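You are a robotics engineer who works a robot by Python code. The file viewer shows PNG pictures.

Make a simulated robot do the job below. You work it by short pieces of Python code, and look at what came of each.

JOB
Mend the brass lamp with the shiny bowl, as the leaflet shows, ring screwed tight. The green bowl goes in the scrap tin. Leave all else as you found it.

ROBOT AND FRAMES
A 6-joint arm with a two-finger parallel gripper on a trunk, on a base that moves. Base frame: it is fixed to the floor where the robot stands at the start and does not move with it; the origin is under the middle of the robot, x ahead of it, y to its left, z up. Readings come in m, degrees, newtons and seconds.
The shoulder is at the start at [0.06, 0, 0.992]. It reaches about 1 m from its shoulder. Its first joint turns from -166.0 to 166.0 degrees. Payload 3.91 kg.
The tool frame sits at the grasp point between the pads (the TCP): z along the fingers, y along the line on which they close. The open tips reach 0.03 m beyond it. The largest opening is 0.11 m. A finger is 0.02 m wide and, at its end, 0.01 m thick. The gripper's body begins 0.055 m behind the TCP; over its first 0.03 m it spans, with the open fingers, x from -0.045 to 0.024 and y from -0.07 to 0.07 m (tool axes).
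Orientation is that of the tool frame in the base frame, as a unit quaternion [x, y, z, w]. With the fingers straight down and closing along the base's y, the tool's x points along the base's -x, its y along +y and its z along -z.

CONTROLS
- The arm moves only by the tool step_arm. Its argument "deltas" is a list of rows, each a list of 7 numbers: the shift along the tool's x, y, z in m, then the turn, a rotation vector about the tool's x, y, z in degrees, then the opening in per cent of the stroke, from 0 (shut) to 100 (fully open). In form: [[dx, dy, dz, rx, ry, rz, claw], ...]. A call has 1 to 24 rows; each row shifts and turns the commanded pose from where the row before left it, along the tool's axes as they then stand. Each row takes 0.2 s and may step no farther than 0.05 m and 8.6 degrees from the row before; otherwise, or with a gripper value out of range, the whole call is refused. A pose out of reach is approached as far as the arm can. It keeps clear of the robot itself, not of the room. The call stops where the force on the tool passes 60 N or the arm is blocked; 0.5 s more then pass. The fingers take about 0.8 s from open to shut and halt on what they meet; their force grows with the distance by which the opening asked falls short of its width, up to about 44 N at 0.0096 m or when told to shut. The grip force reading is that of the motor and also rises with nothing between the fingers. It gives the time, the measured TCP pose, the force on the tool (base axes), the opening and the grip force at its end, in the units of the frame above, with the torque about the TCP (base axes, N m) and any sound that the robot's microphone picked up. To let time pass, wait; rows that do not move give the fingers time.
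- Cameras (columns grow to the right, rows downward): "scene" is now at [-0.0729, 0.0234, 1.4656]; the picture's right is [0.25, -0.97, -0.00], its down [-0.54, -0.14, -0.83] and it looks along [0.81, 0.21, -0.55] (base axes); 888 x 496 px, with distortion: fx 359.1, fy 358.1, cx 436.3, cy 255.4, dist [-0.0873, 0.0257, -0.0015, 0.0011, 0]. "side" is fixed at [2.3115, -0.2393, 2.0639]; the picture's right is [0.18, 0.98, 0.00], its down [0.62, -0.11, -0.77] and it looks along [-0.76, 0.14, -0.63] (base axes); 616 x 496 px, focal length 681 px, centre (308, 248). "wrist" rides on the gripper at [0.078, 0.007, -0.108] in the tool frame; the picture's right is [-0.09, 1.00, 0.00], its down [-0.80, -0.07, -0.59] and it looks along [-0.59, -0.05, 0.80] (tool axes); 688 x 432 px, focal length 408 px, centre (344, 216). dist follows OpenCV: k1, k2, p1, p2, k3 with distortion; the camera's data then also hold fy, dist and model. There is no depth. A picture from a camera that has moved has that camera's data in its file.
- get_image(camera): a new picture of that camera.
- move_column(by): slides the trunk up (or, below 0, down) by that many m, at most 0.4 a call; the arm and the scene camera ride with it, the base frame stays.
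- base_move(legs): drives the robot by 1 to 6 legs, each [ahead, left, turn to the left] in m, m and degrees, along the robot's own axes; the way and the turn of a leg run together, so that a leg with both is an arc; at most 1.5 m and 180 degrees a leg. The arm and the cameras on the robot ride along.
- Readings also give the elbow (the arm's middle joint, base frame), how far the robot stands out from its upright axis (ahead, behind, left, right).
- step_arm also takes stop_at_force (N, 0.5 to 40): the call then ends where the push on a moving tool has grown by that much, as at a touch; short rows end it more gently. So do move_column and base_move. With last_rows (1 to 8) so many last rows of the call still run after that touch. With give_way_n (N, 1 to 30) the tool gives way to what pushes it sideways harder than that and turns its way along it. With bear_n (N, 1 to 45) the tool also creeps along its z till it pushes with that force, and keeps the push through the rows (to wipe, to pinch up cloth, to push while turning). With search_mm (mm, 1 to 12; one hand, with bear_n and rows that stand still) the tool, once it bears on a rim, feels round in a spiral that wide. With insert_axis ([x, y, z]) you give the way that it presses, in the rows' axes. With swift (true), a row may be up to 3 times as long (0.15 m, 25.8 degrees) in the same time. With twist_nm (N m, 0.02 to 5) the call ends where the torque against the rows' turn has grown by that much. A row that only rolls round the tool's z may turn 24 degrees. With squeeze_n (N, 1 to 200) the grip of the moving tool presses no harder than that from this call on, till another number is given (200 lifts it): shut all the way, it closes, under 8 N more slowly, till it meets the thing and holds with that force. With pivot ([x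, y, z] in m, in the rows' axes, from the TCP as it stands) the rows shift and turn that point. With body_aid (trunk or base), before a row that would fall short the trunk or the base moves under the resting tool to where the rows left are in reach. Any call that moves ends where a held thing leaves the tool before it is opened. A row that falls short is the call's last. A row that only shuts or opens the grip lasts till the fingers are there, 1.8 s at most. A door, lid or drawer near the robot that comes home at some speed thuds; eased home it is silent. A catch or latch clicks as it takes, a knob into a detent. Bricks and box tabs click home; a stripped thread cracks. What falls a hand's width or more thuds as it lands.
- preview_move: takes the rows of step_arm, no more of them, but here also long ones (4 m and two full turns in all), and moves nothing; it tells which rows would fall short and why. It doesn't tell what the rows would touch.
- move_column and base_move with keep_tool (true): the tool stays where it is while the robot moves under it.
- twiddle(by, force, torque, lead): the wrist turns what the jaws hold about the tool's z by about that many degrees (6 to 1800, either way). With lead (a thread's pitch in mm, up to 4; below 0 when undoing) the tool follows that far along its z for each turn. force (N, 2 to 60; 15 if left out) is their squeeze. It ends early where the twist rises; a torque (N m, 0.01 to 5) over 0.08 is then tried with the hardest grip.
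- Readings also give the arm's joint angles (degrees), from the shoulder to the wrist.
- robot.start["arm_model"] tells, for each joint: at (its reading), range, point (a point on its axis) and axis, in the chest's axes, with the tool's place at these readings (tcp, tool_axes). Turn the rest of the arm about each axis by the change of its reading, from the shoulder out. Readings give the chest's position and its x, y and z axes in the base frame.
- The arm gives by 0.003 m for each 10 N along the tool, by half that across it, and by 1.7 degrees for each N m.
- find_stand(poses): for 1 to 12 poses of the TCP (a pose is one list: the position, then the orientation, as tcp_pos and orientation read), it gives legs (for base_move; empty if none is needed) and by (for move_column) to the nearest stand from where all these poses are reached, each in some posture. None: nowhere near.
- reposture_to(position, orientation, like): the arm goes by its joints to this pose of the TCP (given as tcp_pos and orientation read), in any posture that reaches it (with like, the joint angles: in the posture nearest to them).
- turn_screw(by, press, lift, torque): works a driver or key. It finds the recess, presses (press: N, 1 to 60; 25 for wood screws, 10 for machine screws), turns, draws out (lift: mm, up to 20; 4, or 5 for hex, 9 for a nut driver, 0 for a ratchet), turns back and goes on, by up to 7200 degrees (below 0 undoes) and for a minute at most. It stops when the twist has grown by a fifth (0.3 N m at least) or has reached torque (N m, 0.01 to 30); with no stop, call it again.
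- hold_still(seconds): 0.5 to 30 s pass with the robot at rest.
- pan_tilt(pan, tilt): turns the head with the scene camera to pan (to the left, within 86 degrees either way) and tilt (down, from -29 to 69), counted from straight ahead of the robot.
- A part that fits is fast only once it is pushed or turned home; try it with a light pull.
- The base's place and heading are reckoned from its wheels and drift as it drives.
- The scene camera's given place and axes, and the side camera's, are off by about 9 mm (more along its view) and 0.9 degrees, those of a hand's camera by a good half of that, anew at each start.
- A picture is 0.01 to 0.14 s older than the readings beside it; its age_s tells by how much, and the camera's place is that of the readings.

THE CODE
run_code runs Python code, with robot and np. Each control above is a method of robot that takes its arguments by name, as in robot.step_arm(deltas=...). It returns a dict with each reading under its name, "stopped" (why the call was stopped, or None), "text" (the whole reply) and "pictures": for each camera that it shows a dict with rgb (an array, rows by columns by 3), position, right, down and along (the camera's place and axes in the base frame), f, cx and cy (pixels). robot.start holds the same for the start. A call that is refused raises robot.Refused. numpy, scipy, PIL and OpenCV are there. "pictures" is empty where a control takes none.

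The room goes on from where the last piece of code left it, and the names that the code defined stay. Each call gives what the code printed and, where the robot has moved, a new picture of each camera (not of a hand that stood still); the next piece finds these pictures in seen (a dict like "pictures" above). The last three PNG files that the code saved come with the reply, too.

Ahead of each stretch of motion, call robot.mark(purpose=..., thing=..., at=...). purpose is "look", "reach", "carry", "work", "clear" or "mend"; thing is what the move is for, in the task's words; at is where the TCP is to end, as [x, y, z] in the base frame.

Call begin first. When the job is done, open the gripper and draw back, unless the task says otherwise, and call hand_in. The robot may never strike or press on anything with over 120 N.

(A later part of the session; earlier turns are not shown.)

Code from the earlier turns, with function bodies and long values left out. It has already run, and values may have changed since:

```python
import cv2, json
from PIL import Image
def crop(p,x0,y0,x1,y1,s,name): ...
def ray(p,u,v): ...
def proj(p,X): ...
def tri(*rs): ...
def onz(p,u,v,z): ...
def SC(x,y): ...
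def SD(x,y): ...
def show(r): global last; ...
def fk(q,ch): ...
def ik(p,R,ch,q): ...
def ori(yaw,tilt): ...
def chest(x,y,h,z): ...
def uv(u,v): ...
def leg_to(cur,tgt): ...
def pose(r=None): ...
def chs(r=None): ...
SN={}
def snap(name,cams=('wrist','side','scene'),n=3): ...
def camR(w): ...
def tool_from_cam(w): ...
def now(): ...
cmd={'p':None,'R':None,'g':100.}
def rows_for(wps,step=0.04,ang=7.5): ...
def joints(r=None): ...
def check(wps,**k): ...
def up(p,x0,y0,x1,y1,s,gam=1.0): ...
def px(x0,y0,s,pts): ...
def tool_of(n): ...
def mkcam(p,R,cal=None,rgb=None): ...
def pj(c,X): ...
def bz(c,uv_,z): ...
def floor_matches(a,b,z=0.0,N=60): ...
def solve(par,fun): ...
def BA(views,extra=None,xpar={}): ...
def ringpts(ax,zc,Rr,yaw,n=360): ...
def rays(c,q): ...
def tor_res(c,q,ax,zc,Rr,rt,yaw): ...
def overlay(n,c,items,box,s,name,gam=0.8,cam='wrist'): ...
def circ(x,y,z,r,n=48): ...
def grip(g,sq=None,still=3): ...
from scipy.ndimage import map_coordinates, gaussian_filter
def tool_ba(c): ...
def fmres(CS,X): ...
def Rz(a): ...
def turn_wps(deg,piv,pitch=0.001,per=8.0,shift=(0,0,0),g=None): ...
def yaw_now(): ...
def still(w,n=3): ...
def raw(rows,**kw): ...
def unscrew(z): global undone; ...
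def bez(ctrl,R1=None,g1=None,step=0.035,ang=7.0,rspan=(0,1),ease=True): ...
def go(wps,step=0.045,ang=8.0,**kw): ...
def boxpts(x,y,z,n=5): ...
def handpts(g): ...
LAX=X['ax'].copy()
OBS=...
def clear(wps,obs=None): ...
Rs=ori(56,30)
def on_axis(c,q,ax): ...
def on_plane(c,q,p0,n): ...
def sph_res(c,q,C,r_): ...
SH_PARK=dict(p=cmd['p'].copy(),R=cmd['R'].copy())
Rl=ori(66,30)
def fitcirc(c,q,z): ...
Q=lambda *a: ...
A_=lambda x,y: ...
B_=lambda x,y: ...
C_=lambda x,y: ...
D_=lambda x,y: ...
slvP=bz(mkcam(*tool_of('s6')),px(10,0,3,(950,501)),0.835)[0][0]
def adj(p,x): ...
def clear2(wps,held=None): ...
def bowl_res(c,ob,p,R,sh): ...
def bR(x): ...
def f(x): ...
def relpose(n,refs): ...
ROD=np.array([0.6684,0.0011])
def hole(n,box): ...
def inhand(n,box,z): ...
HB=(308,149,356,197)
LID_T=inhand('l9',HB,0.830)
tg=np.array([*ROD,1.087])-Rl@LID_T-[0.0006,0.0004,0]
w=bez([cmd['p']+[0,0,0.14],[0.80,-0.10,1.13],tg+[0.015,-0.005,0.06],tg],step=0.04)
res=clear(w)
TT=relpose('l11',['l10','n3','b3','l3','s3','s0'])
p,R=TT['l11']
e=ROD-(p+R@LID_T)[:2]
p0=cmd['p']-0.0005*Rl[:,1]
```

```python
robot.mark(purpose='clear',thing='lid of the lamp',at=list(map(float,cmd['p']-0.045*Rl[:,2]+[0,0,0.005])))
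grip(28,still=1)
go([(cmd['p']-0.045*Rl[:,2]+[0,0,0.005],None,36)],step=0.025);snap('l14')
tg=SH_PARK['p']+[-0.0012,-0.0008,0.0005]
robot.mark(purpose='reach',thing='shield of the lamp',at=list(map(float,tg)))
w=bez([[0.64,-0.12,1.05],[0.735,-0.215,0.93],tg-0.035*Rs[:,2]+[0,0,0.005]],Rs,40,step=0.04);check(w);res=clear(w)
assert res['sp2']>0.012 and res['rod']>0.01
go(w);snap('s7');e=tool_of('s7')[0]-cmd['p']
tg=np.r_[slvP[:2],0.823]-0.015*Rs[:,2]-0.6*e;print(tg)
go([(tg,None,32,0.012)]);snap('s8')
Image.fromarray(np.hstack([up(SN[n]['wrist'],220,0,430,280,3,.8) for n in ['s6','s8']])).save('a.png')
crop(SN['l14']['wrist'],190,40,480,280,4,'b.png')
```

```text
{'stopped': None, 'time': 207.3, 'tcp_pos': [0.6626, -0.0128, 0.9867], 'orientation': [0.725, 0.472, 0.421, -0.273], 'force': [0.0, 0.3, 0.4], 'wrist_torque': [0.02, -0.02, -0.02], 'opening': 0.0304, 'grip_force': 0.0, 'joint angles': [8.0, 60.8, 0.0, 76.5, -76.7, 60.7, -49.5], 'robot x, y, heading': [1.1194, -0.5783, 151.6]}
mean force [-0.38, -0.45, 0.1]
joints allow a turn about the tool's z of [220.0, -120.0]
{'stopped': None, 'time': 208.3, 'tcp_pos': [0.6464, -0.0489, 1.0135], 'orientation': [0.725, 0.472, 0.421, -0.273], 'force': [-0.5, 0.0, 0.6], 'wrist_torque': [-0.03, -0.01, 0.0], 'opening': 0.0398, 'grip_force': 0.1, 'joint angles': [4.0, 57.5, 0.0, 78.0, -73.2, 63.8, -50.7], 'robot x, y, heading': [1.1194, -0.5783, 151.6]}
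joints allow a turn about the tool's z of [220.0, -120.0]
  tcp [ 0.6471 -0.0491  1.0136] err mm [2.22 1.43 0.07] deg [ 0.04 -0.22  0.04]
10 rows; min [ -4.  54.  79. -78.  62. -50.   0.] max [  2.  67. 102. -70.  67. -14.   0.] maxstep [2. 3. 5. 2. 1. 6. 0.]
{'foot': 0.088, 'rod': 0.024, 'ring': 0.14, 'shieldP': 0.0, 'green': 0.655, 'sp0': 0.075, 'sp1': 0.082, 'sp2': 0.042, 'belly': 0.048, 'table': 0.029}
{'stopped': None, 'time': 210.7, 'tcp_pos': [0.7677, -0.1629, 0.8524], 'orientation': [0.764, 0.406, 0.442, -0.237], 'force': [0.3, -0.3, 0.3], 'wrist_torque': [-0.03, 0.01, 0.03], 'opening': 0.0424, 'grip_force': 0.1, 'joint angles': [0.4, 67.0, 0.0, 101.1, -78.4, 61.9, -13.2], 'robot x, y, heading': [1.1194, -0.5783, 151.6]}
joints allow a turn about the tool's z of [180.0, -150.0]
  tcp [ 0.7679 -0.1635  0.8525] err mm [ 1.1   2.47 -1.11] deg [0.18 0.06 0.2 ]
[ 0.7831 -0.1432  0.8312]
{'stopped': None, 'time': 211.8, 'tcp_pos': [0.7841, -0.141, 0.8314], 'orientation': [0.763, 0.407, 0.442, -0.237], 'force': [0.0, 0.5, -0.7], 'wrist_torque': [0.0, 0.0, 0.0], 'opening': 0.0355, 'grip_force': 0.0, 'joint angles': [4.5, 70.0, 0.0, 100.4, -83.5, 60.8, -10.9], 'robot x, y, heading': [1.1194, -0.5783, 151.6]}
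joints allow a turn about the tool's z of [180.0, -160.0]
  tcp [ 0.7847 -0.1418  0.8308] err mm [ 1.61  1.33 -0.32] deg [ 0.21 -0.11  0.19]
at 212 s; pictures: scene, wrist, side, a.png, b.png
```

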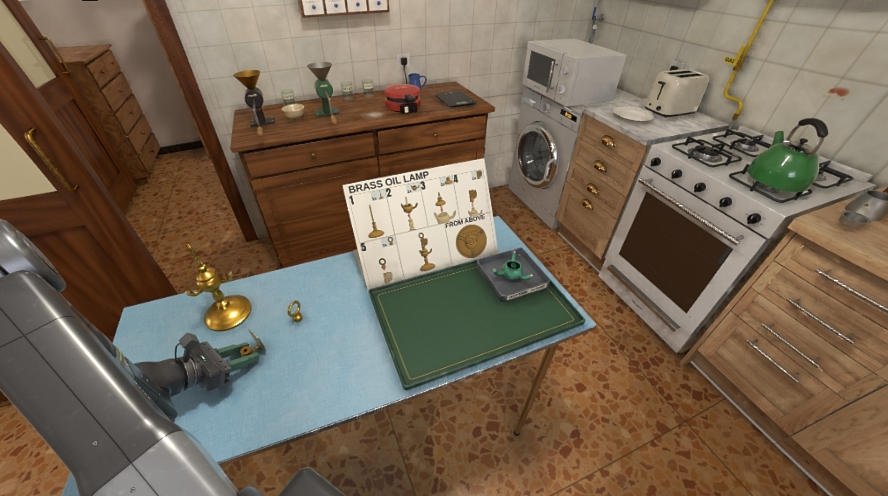

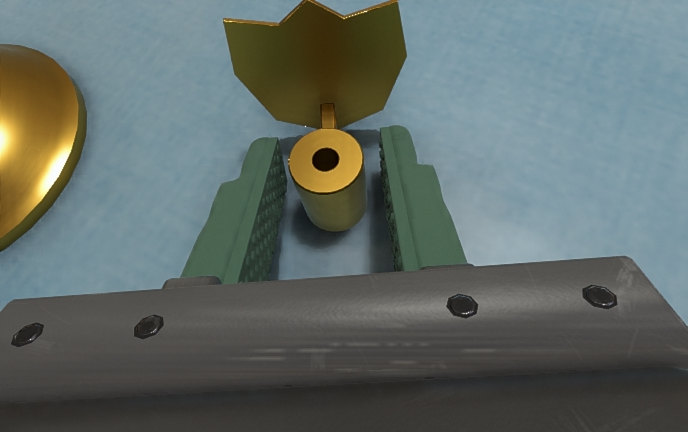

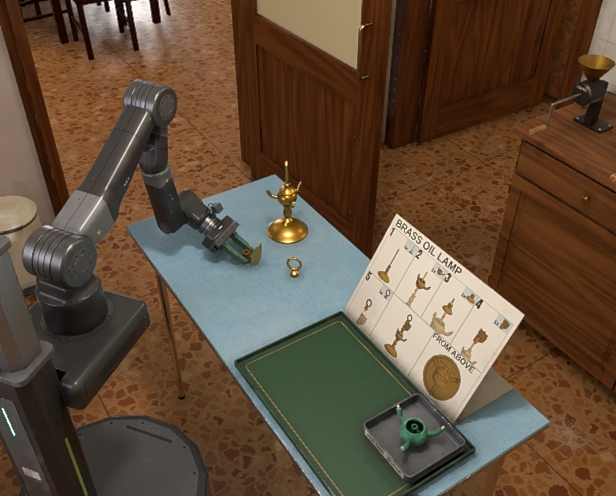

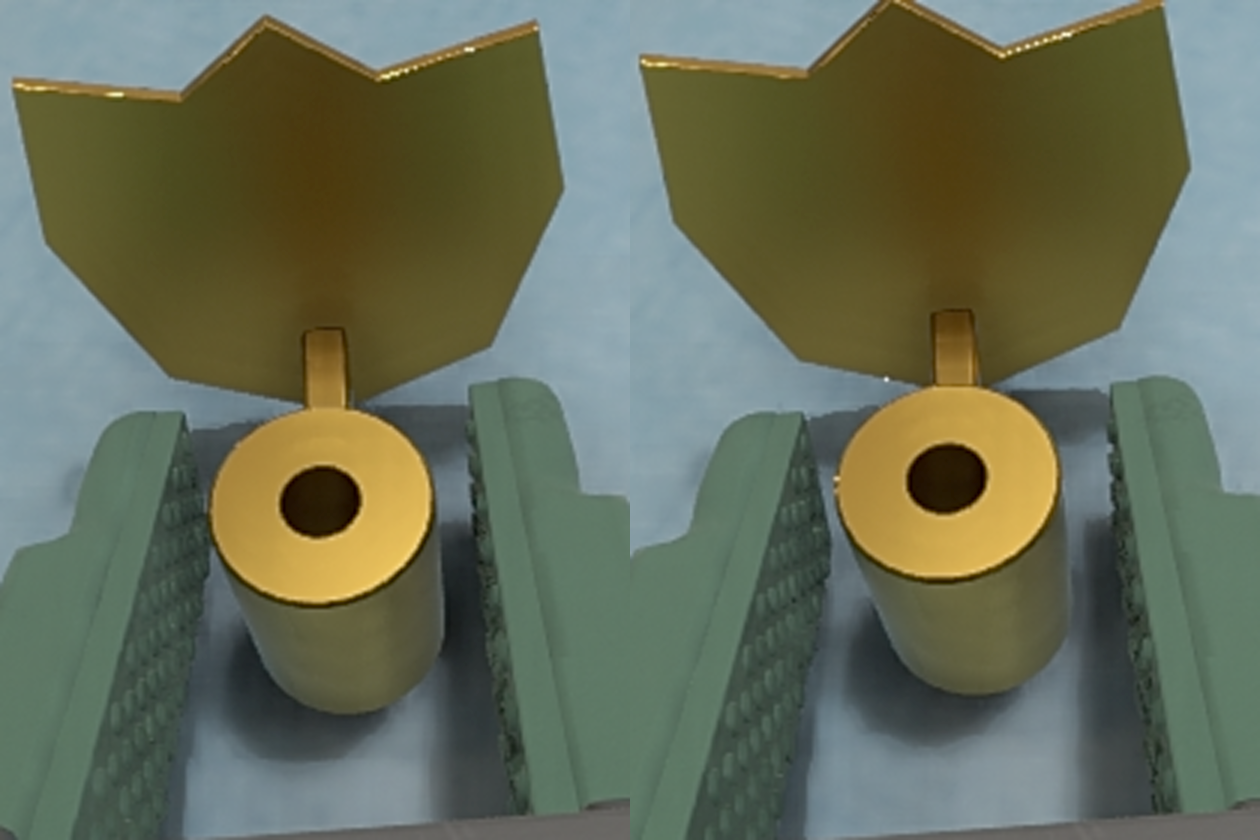

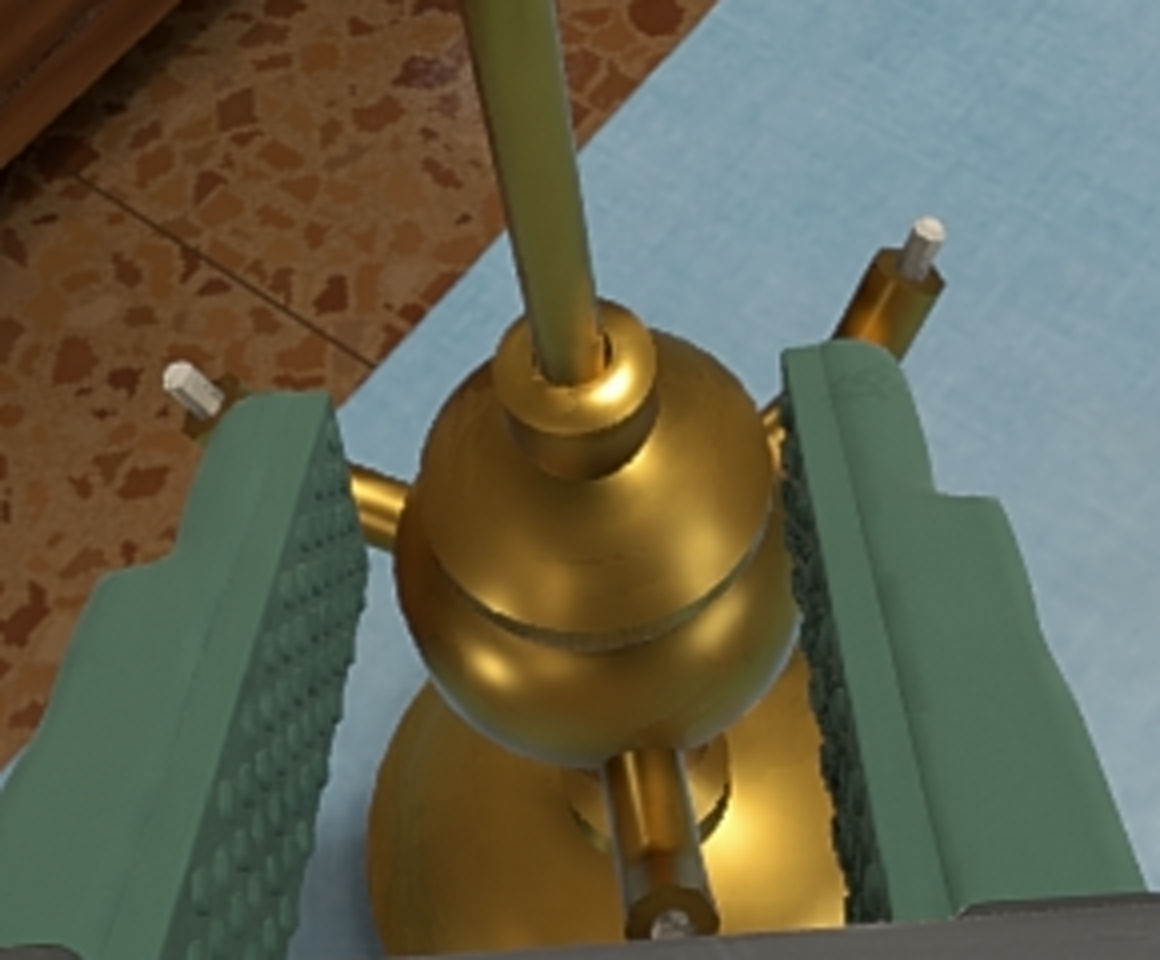

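```python
c=mkcam(*tool_of('l14'));W=bz(c,px(190,40,4,[(178,377),(928,230)]),0.946)[0];d=W[0]-W[1];byaw=np.degrees(np.arctan2(d[1],d[0]))-90
c=mkcam(*tool_of('s6'));W=bz(c,px(220,0,3,[(47,243),(564,187)]),0.839)[0];d=W[0]-W[1];syaw=np.degrees(np.arctan2(d[1],d[0]))-90;print(byaw,syaw)
grip(0,200);snap('s9');assert 0.021<last['opening']<0.026
HB2=(302,136,350,184);SH_T=inhand('s9',HB2,0.835);print(SH_T)
Rs2=ori(56+byaw-syaw,30);tg=np.array([*ROD,1.092])-Rs2@SH_T-[0.0013,0.0012,0]
robot.mark(purpose='carry',thing='shield of the lamp',at=list(map(float,tg-[0,0,0.082])))
del OBS['shieldP']
w=bez([cmd['p']+[0,0,0.16],[0.75,-0.11,1.14],tg+[0.012,-0.008,0.06],tg],Rs2,step=0.04);check(w);res=clear(w)
assert res['sp2']>0.03
go(w);snap('s10');print(hole('s10',HB2))
TT=relpose('s10',['n3','b3','l3','s3','s0']);p,R=TT['s10'];print('sleeve top',p+R@SH_T)
Image.fromarray(np.hstack([up(SN[n]['wrist'],220,0,430,285,3,.8) for n in ['s3','s10']])).save('a.png')
```

```text
73.06742679453319 56.75880312530728
{'stopped': None, 'time': 212.9, 'tcp_pos': [0.7836, -0.1414, 0.8316], 'orientation': [0.763, 0.407, 0.443, -0.237], 'force': [-0.4, 0.3, -0.6], 'wrist_torque': [-0.02, -0.03, -0.02], 'opening': 0.0242, 'grip_force': 44.4, 'joint angles': [4.4, 69.9, 0.0, 100.3, -83.4, 60.8, -11.0], 'robot x, y, heading': [1.1194, -0.5783, 151.6]}
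mean force [0.05, -0.06, 0.17]
joints allow a turn about the tool's z of [180.0, -160.0]
s9 [326.4046 157.7926] [23.4174 27.382 ]
[0.0103 0.0001 0.0096]
13 rows; min [  4.  41.  79. -83.  58. -62.   0.] max [  9.  68. 105. -73.  61. -12.   0.] maxstep [1. 5. 6. 2. 1. 7. 0.]
{'foot': 0.092, 'rod': 0.014, 'ring': 0.112, 'green': 0.641, 'sp0': 0.121, 'sp1': 0.115, 'sp2': 0.086, 'belly': 0.109, 'table': 0.015}
{'stopped': None, 'time': 216.0, 'tcp_pos': [0.6625, -0.0104, 1.0879], 'orientation': [0.7, 0.51, 0.405, -0.292], 'force': [-0.7, 0.0, -1.1], 'wrist_torque': [-0.05, -0.01, 0.02], 'opening': 0.0242, 'grip_force': 44.0, 'joint angles': [8.5, 50.2, 0.0, 78.2, -75.1, 58.1, -61.1], 'robot x, y, heading': [1.1194, -0.5783, 151.6]}
joints allow a turn about the tool's z of [230.0, -110.0]
  tcp [ 0.6628 -0.0102  1.0882] err mm [-0.17  2.65  0.38] deg [-0.09 -0.16 -0.13]
(array([326.4212, 157.8031]), array([23.6335, 27.4838]))
{('n3', 0.0): 60, ('n3', 0.801): 45, ('b3', 0.0): 39, ('b3', 0.801): 46, ('l3', 0.0): 60, ('l3', 0.801): 60, ('s3', 0.0): 45, ('s3', 0.801): 38, ('s0', 0.0): 51, ('s0', 0.801): 25}
rms 0.37425055201562857 974
{'n3': array([0.0001, 0.0004, 0.0004]), 'b3': array([-0.0005,  0.0004,  0.0004]), 'l3': array([ 0.0002,  0.    , -0.0001]), 's3': array([-0.0002, -0.0002, -0.0004]), 's0': array([ 0.0002, -0.0001,  0.0003]), 's10': array([ 0.0001, -0.0006, -0.0005])} [0.0003 0.0003 0.0003]
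sleeve top [0.6671 0.0019 1.0919]
at 216 s; pictures: scene, wrist, side, a.png
```

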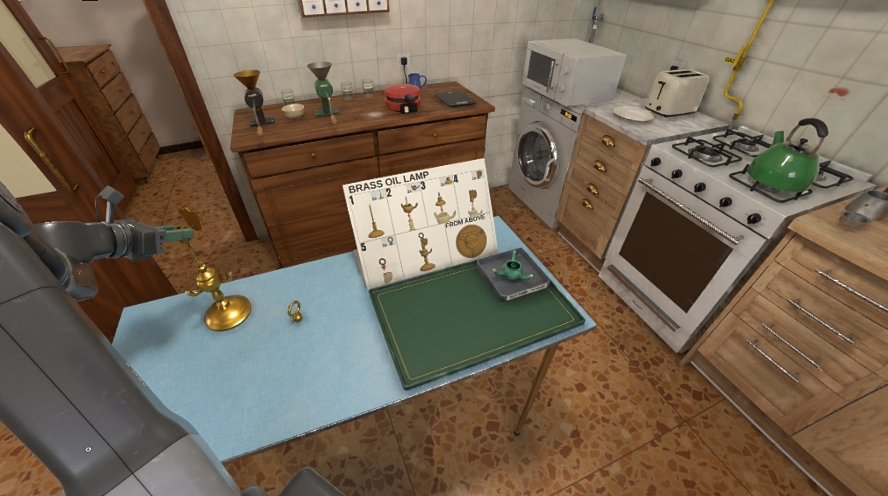

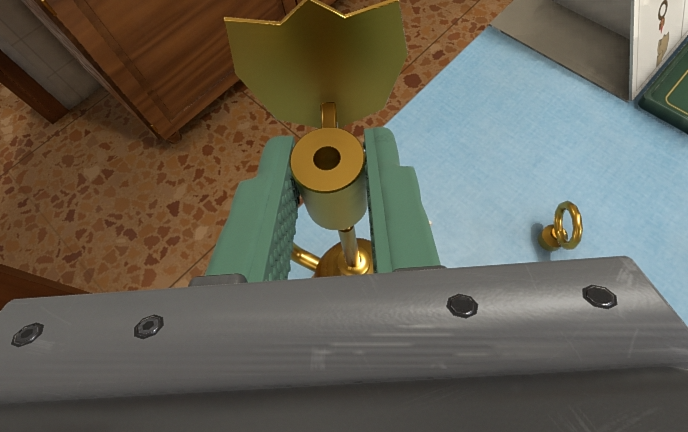

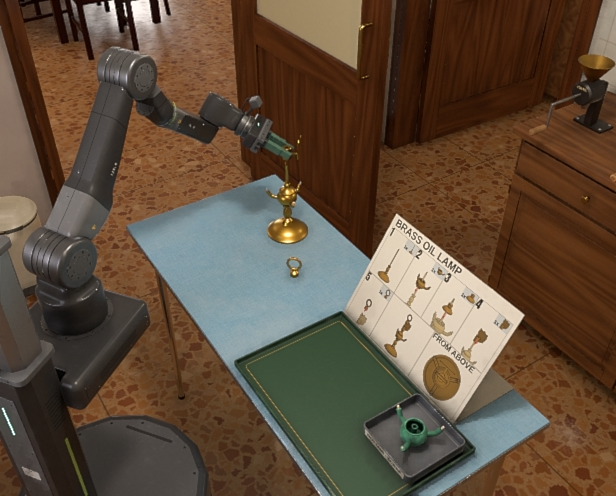

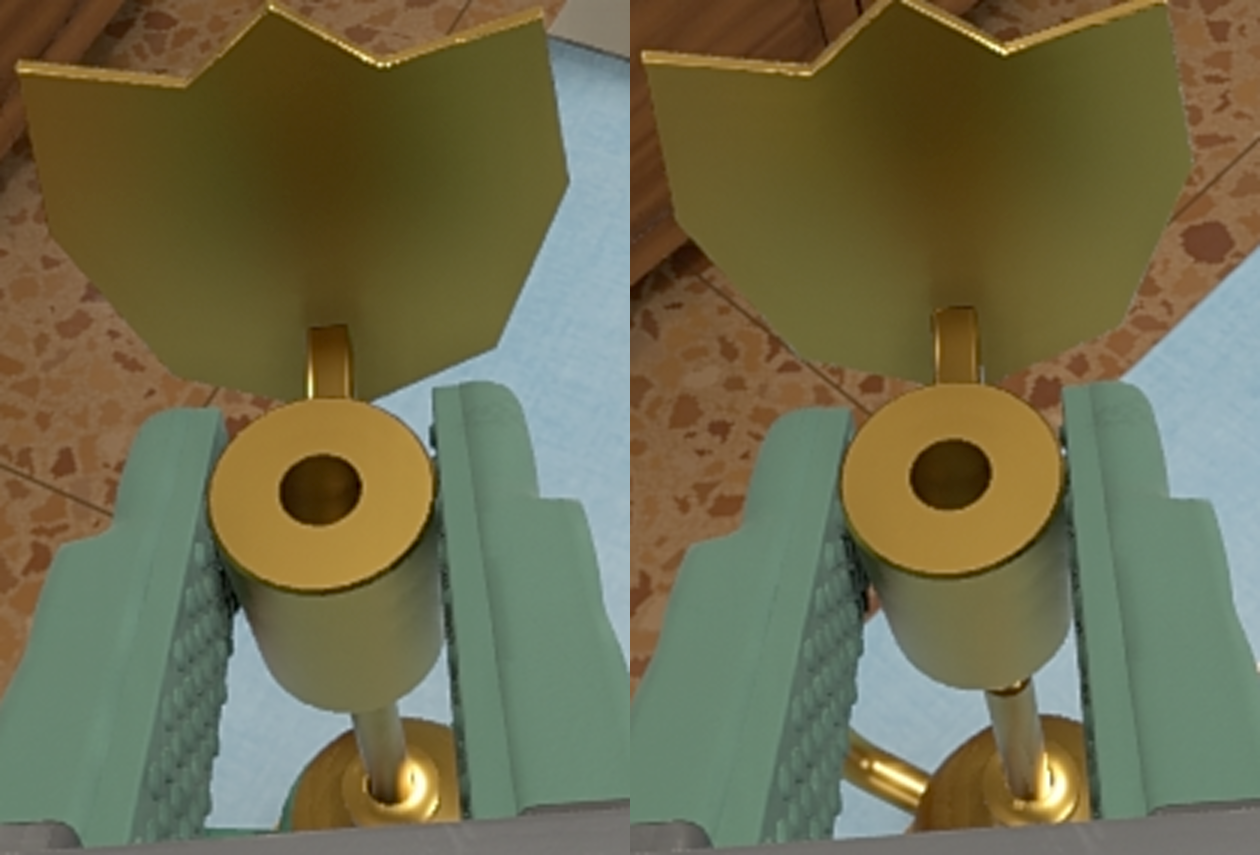

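```python
ROD=np.array([0.6682,0.0011])
go([(cmd['p']+[0.0009,-0.0008,-0.006],None,None)],step=0.004);snap('s11')
TT=relpose('s11',['s10','n3','b3','l3','s3','s0']);p,R=TT['s11'];e=ROD-(p+R@SH_T)[:2];print('top',p+R@SH_T,e)
assert np.linalg.norm(e)<0.002
r=go([(cmd['p']+[*e,-0.003],None,None),(cmd['p']+[*e,-0.028],None,None)],step=0.002,stop_at_force=3.5);snap('s12')
if not r['stopped']:
    p0=cmd['p'];r=go([([*p0[:2],1.014],None,None,0.005),([*p0[:2],1.001],None,None,0.002)],stop_at_force=4);snap('s13')
    Image.fromarray(np.hstack([up(SN[n]['wrist'],220,0,430,285,3,.8) for n in ['s2','s13']])).save('a.png')
```

```text
{'stopped': None, 'time': 216.6, 'tcp_pos': [0.6644, -0.0125, 1.0833], 'orientation': [0.7, 0.51, 0.405, -0.292], 'force': [0.7, 0.0, -0.8], 'wrist_torque': [-0.02, 0.01, 0.0], 'opening': 0.0242, 'grip_force': 44.3, 'joint angles': [8.5, 50.4, 0.0, 79.0, -75.7, 57.8, -60.0], 'robot x, y, heading': [1.1194, -0.5783, 151.6]}
joints allow a turn about the tool's z of [230.0, -110.0]
  tcp [ 0.6645 -0.0133  1.0832] err mm [0.65 0.39 1.38] deg [-0.1  -0.17 -0.17]
{('s10', 0.0): 60, ('s10', 0.801): 60, ('n3', 0.0): 60, ('n3', 0.801): 44, ('b3', 0.0): 38, ('b3', 0.801): 48, ('l3', 0.0): 60, ('l3', 0.801): 60, ('s3', 0.0): 43, ('s3', 0.801): 37, ('s0', 0.0): 47, ('s0', 0.801): 25}
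rms 0.2891015672340886 1206
{'s10': array([ 0.0001, -0.0007, -0.0004]), 'n3': array([0.0001, 0.0003, 0.0005]), 'b3': array([-0.0006,  0.0002,  0.0004]), 'l3': array([ 0.0003,  0.    , -0.0001]), 's3': array([-0.0005, -0.0003, -0.0001]), 's0': array([ 0.0001, -0.0003,  0.0003]), 's11': array([ 0.0004,  0.0007, -0.0008])} [0.0002 0.0003 0.0003]
top [0.6691 0.0002 1.0866] [-0.0009  0.0009]
{'stopped': "stopped in row 11: the force on the tool changed by as much as was asked; the commanded pose now lies on the row's line, as far along as the tool got", 'time': 219.4, 'tcp_pos': [0.6651, -0.0119, 1.0656], 'orientation': [0.7, 0.51, 0.405, -0.293], 'force': [-1.1, -1.5, -0.1], 'wrist_torque': [-0.09, 0.02, 0.01], 'opening': 0.0242, 'grip_force': 44.2, 'joint angles': [8.7, 51.9, 0.0, 79.3, -76.9, 57.2, -57.8], 'robot x, y, heading': [1.1194, -0.5783, 151.6]}
joints allow a turn about the tool's z of [230.0, -110.0]
stopped in row 11 the force on the tool changed by as much as was asked; the commanded pose now lies on the row's line, as far along as the tool got
  tcp [ 0.6649 -0.0122  1.0646] err mm [1.91 0.5  0.  ] deg [-0.27 -0.18 -0.18]
at 219 s; pictures: scene, wrist, side
```

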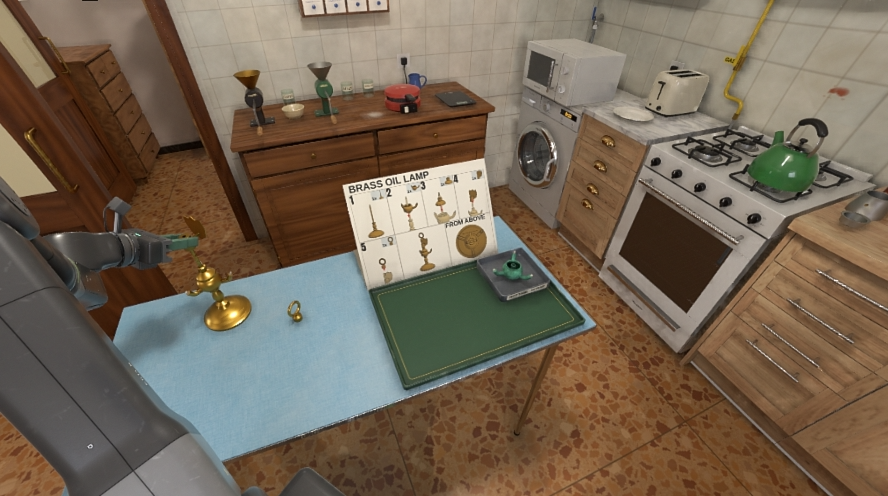

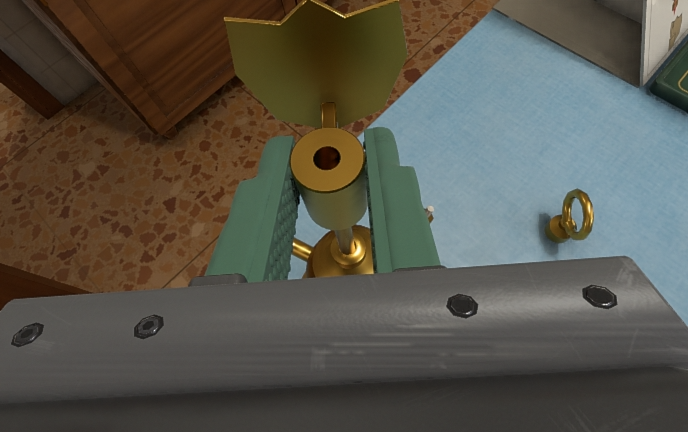

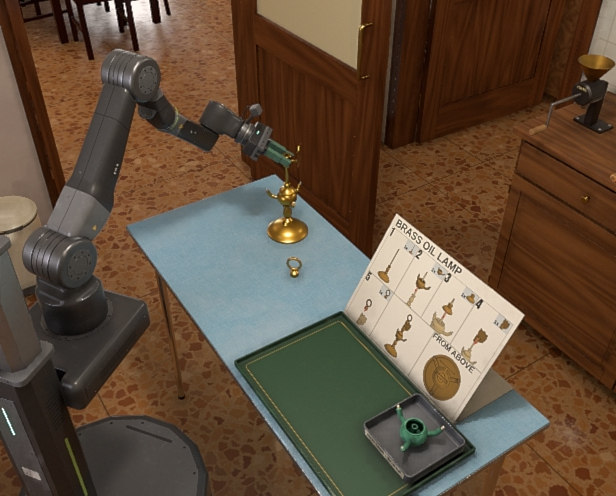

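```python
TT=relpose('s12',['s10','n3','b3','l3','s3','s0']);p,R=TT['s12'];e=ROD-(p+R@SH_T)[:2];print('top',p+R@SH_T,e)
e=np.clip(e,-0.0015,0.0015)+[-0.0002,-0.0006]
r=go([(cmd['p']+[*e,-0.0005],None,None),(cmd['p']+[*e,-0.010],None,None)],step=0.0012,stop_at_force=6);snap('s12b')
if not r['stopped']:
    p0=cmd['p'];r=go([([*p0[:2],1.014],None,None,0.005),([*p0[:2],1.001],None,None,0.002)],stop_at_force=4);snap('s13')
    Image.fromarray(np.hstack([up(SN[n]['wrist'],220,0,430,285,3,.8) for n in ['s2','s13']])).save('a.png')
```

```text
{('s10', 0.0): 60, ('s10', 0.801): 60, ('n3', 0.0): 60, ('n3', 0.801): 35, ('b3', 0.0): 42, ('b3', 0.801): 46, ('l3', 0.0): 60, ('l3', 0.801): 58, ('s3', 0.0): 44, ('s3', 0.801): 35, ('s0', 0.0): 50, ('s0', 0.801): 18}
rms 0.27178040874993403 1178
{'s10': array([ 0.0002, -0.0007, -0.0004]), 'n3': array([0.0001, 0.0002, 0.0005]), 'b3': array([-0.0004,  0.0003,  0.0003]), 'l3': array([ 0.0003,  0.    , -0.0001]), 's3': array([-0.0002, -0.0002, -0.0003]), 's0': array([ 0.0005, -0.0001,  0.0001]), 's12': array([-0.0005,  0.0005, -0.0001])} [0.0003 0.0002 0.0002]
top [0.6685 0.001  1.0686] [-0.0003  0.0001]
{'stopped': None, 'time': 221.5, 'tcp_pos': [0.6638, -0.0111, 1.0554], 'orientation': [0.7, 0.51, 0.405, -0.293], 'force': [-0.7, -1.4, -0.3], 'wrist_torque': [-0.08, 0.02, -0.02], 'opening': 0.0242, 'grip_force': 44.6, 'joint angles': [8.8, 52.8, 0.0, 79.6, -77.7, 57.0, -56.6], 'robot x, y, heading': [1.1194, -0.5783, 151.6]}
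joints allow a turn about the tool's z of [220.0, -110.0]
  tcp [ 0.664  -0.0118  1.0552] err mm [1.61 1.42 0.62] deg [-0.23 -0.2  -0.23]
{'stopped': "stopped in row 11: the force on the tool changed by as much as was asked; the commanded pose now lies on the row's line, as far along as the tool got", 'time': 224.2, 'tcp_pos': [0.6644, -0.0127, 1.0143], 'orientation': [0.7, 0.51, 0.405, -0.293], 'force': [-0.6, -0.4, -1.7], 'wrist_torque': [-0.01, -0.01, -0.05], 'opening': 0.0242, 'grip_force': 43.9, 'joint angles': [9.1, 56.4, 0.0, 80.4, -80.7, 55.9, -51.4], 'robot x, y, heading': [1.1194, -0.5783, 151.6]}
joints allow a turn about the tool's z of [220.0, -120.0]
stopped in row 11 the force on the tool changed by as much as was asked; the commanded pose now lies on the row's line, as far along as the tool got
  tcp [ 0.6644 -0.0124  1.0147] err mm [1.99 0.81 0.  ] deg [-0.15 -0.14 -0.21]
at 224 s; pictures: scene, wrist, side, a.png
```

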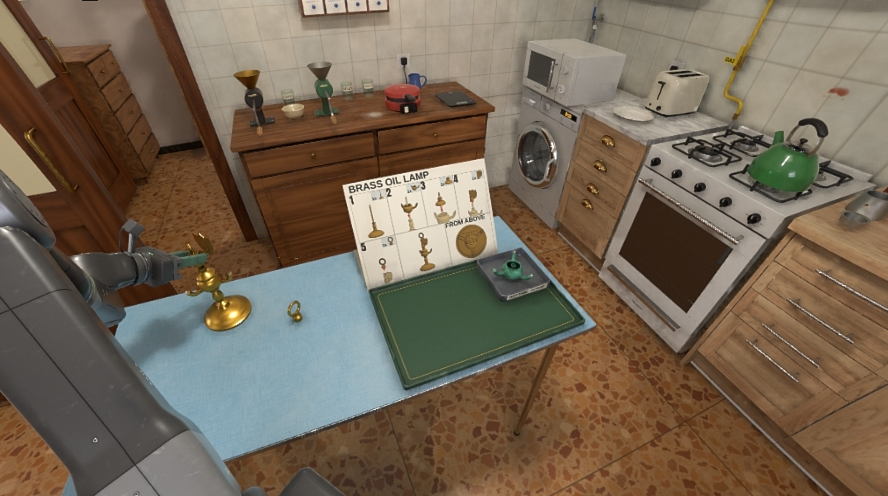

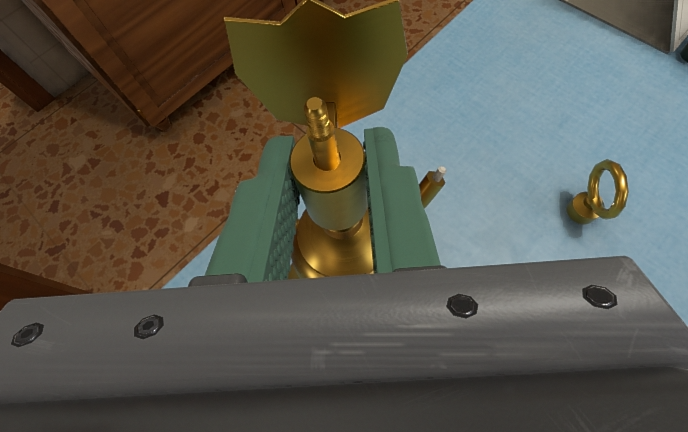

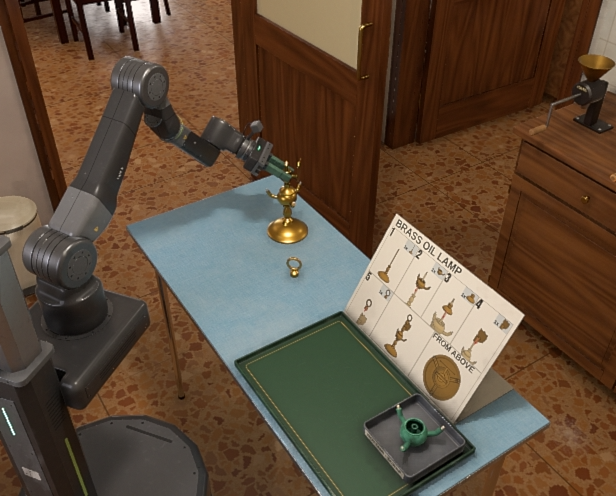

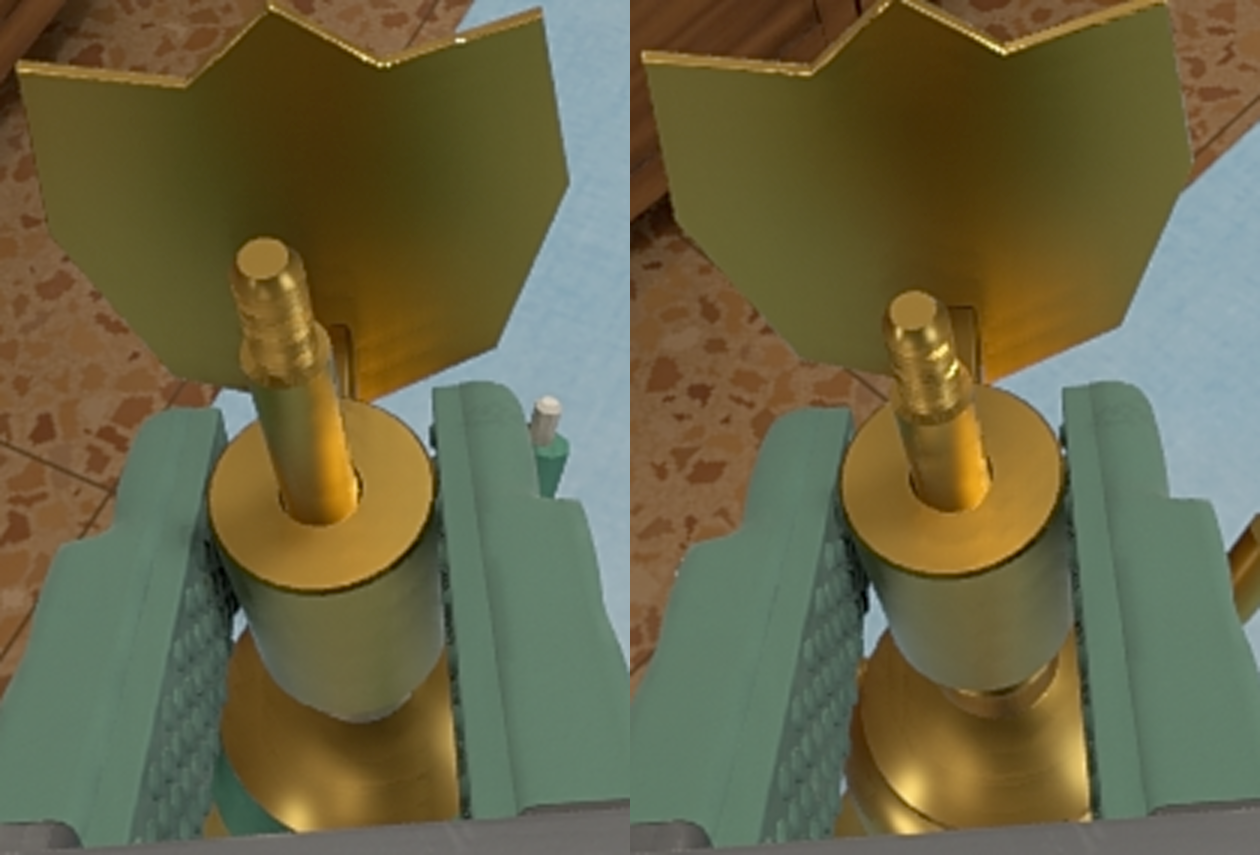

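```python
p0=cmd['p']+[-0.0005,-0.0004,0]
r=go([([*p0[:2],1.013],None,None,0.002),([*p0[:2],1.001],None,None,0.002)],stop_at_force=6);snap('s14')
Image.fromarray(np.hstack([up(SN[n]['wrist'],220,0,430,285,3,.8) for n in ['s2','s14']])).save('a.png')
```

```text
{'stopped': "stopped in row 7: the force on the tool changed by as much as was asked; the commanded pose now lies on the row's line, as far along as the tool got", 'time': 226.1, 'tcp_pos': [0.6634, -0.0117, 1.007], 'orientation': [0.701, 0.508, 0.406, -0.292], 'force': [2.0, 0.2, 0.7], 'wrist_torque': [0.02, 0.01, -0.04], 'opening': 0.0242, 'grip_force': 43.6, 'joint angles': [9.1, 57.3, 0.0, 80.3, -81.3, 55.9, -50.4], 'robot x, y, heading': [1.1194, -0.5783, 151.6]}
joints allow a turn about the tool's z of [220.0, -120.0]
stopped in row 7 the force on the tool changed by as much as was asked; the commanded pose now lies on the row's line, as far along as the tool got
  tcp [ 0.6636 -0.012   1.0071] err mm [1.67 1.69 0.  ] deg [-0.06 -0.18 -0.31]
at 226 s; pictures: scene, wrist, side, a.png
```

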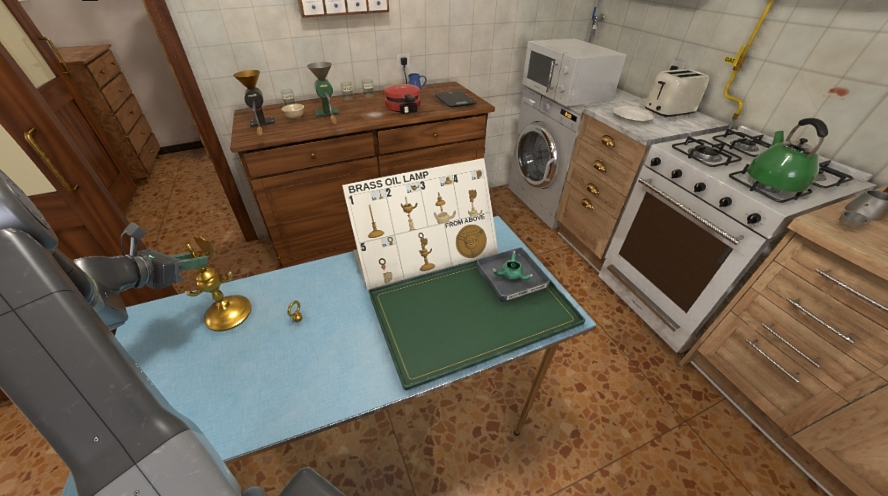

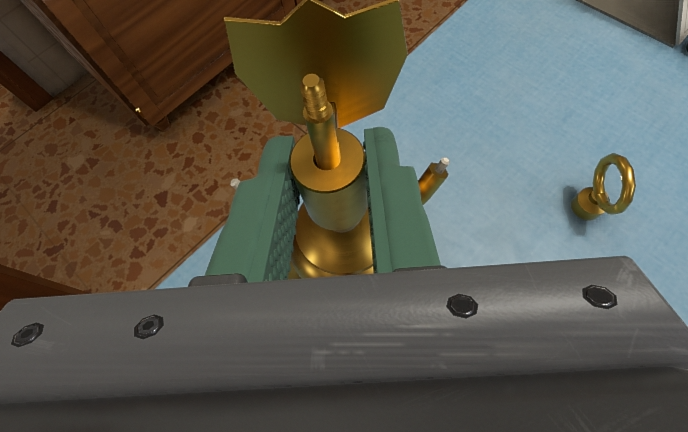

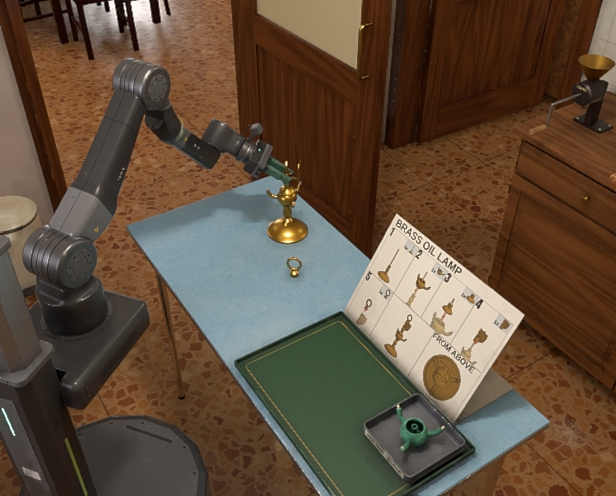

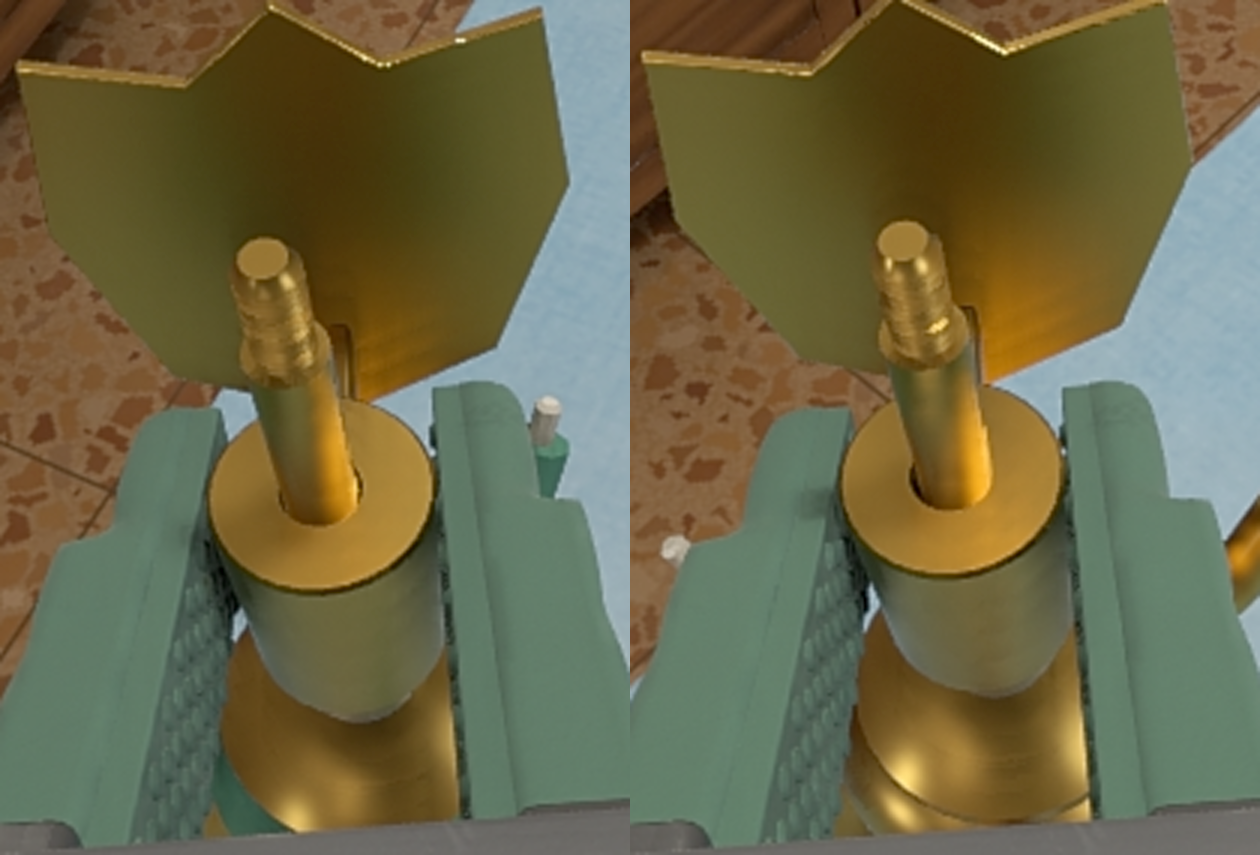

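```python
robot.mark(purpose='clear',thing='shield of the lamp',at=list(map(float,cmd['p']-0.06*Rs2[:,2])))
grip(32,still=1)
go([(cmd['p']-0.06*Rs2[:,2],None,38)],step=0.025);snap('s15')
Rr=ori(70,90);RP=tool_of('r4')[0]
robot.mark(purpose='reach',thing='ring',at=list(map(float,RP)))
OBS['shield']=(LAX[0]+.0105,LAX[1]+.034,.032,1.045)
w=bez([[0.67,-0.16,1.07],[0.87,-0.10,1.03],[0.87,-0.003,0.98],RP+[-0.0005,-0.0005,0.052]],Rr,36,step=0.04,rspan=(0,0.92));check(w);res=clear(w)
assert res['sp2']>0.03 and res['rod']>0.01 and res['shield']>0.02 and res['sp1']>0.03
go(w);snap('r6');e=tool_of('r6')[0]-cmd['p']
go([(RP-e+[0,0,0.0],None,22)],step=0.018);snap('r7')
Image.fromarray(np.hstack([up(SN[n]['wrist'],270,60,400,270,4,.8) for n in ['r4','r7']])).save('a.png')
crop(SN['s15']['wrist'],190,0,480,280,4,'b.png')
```

```text
{'stopped': None, 'time': 227.0, 'tcp_pos': [0.6626, -0.0113, 1.0069], 'orientation': [0.699, 0.512, 0.405, -0.293], 'force': [0.1, 0.6, -0.9], 'wrist_torque': [0.0, 0.01, 0.02], 'opening': 0.0351, 'grip_force': 0.0, 'joint angles': [9.2, 57.2, 0.0, 80.5, -81.7, 55.5, -50.5], 'robot x, y, heading': [1.1194, -0.5783, 151.6]}
mean force [0.97, -0.46, 0.25]
joints allow a turn about the tool's z of [220.0, -120.0]
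{'stopped': None, 'time': 228.1, 'tcp_pos': [0.6473, -0.0606, 1.0366], 'orientation': [0.7, 0.51, 0.406, -0.293], 'force': [0.2, 0.7, -0.4], 'wrist_torque': [0.03, 0.0, -0.01], 'opening': 0.0422, 'grip_force': 0.1, 'joint angles': [3.7, 53.0, 0.0, 83.3, -77.0, 59.7, -51.2], 'robot x, y, heading': [1.1194, -0.5783, 151.6]}
joints allow a turn about the tool's z of [220.0, -120.0]
  tcp [ 0.648  -0.0617  1.036 ] err mm [ 1.92  1.5  -1.07] deg [-0.12 -0.21 -0.24]
13 rows; min [   2.   37.   73.  -74.   40. -133.    0.] max [ 35.  56.  97.   0.  58. -53.   0.] maxstep [ 5.  4.  6. 11.  4. 14.  0.]
{'foot': 0.114, 'rod': 0.034, 'ring': 0.009, 'green': 0.473, 'sp0': 0.101, 'sp1': 0.064, 'sp2': 0.068, 'belly': 0.072, 'shield': 0.048, 'table': 0.074}
{'stopped': None, 'time': 231.1, 'tcp_pos': [0.8719, -0.0005, 0.9058], 'orientation': [0.818, 0.575, -0.001, 0.0], 'force': [0.2, -0.3, -0.2], 'wrist_torque': [-0.01, 0.01, 0.0], 'opening': 0.039, 'grip_force': 0.1, 'joint angles': [35.3, 55.6, 0.0, 73.4, 0.1, 50.9, -133.7], 'robot x, y, heading': [1.1194, -0.5783, 151.6]}
joints allow a turn about the tool's z of [300.0, -40.0]
  tcp [ 0.8723 -0.0008  0.905 ] err mm [2.4  1.71 0.12] deg [-0.05  0.2   0.06]
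{'stopped': None, 'time': 232.8, 'tcp_pos': [0.8683, -0.0003, 0.8519], 'orientation': [0.818, 0.575, -0.001, 0.001], 'force': [0.3, -0.4, 0.1], 'wrist_torque': [-0.01, 0.06, -0.02], 'opening': 0.0237, 'grip_force': 0.0, 'joint angles': [35.0, 61.0, 0.0, 72.9, 0.1, 46.2, -133.5], 'robot x, y, heading': [1.1194, -0.5783, 151.6]}
joints allow a turn about the tool's z of [300.0, -40.0]
  tcp [ 0.8687 -0.0014  0.8519] err mm [ 0.79  2.3  -0.88] deg [-0.22  0.12  0.22]
at 233 s; pictures: scene, wrist, side, a.png, b.png
```

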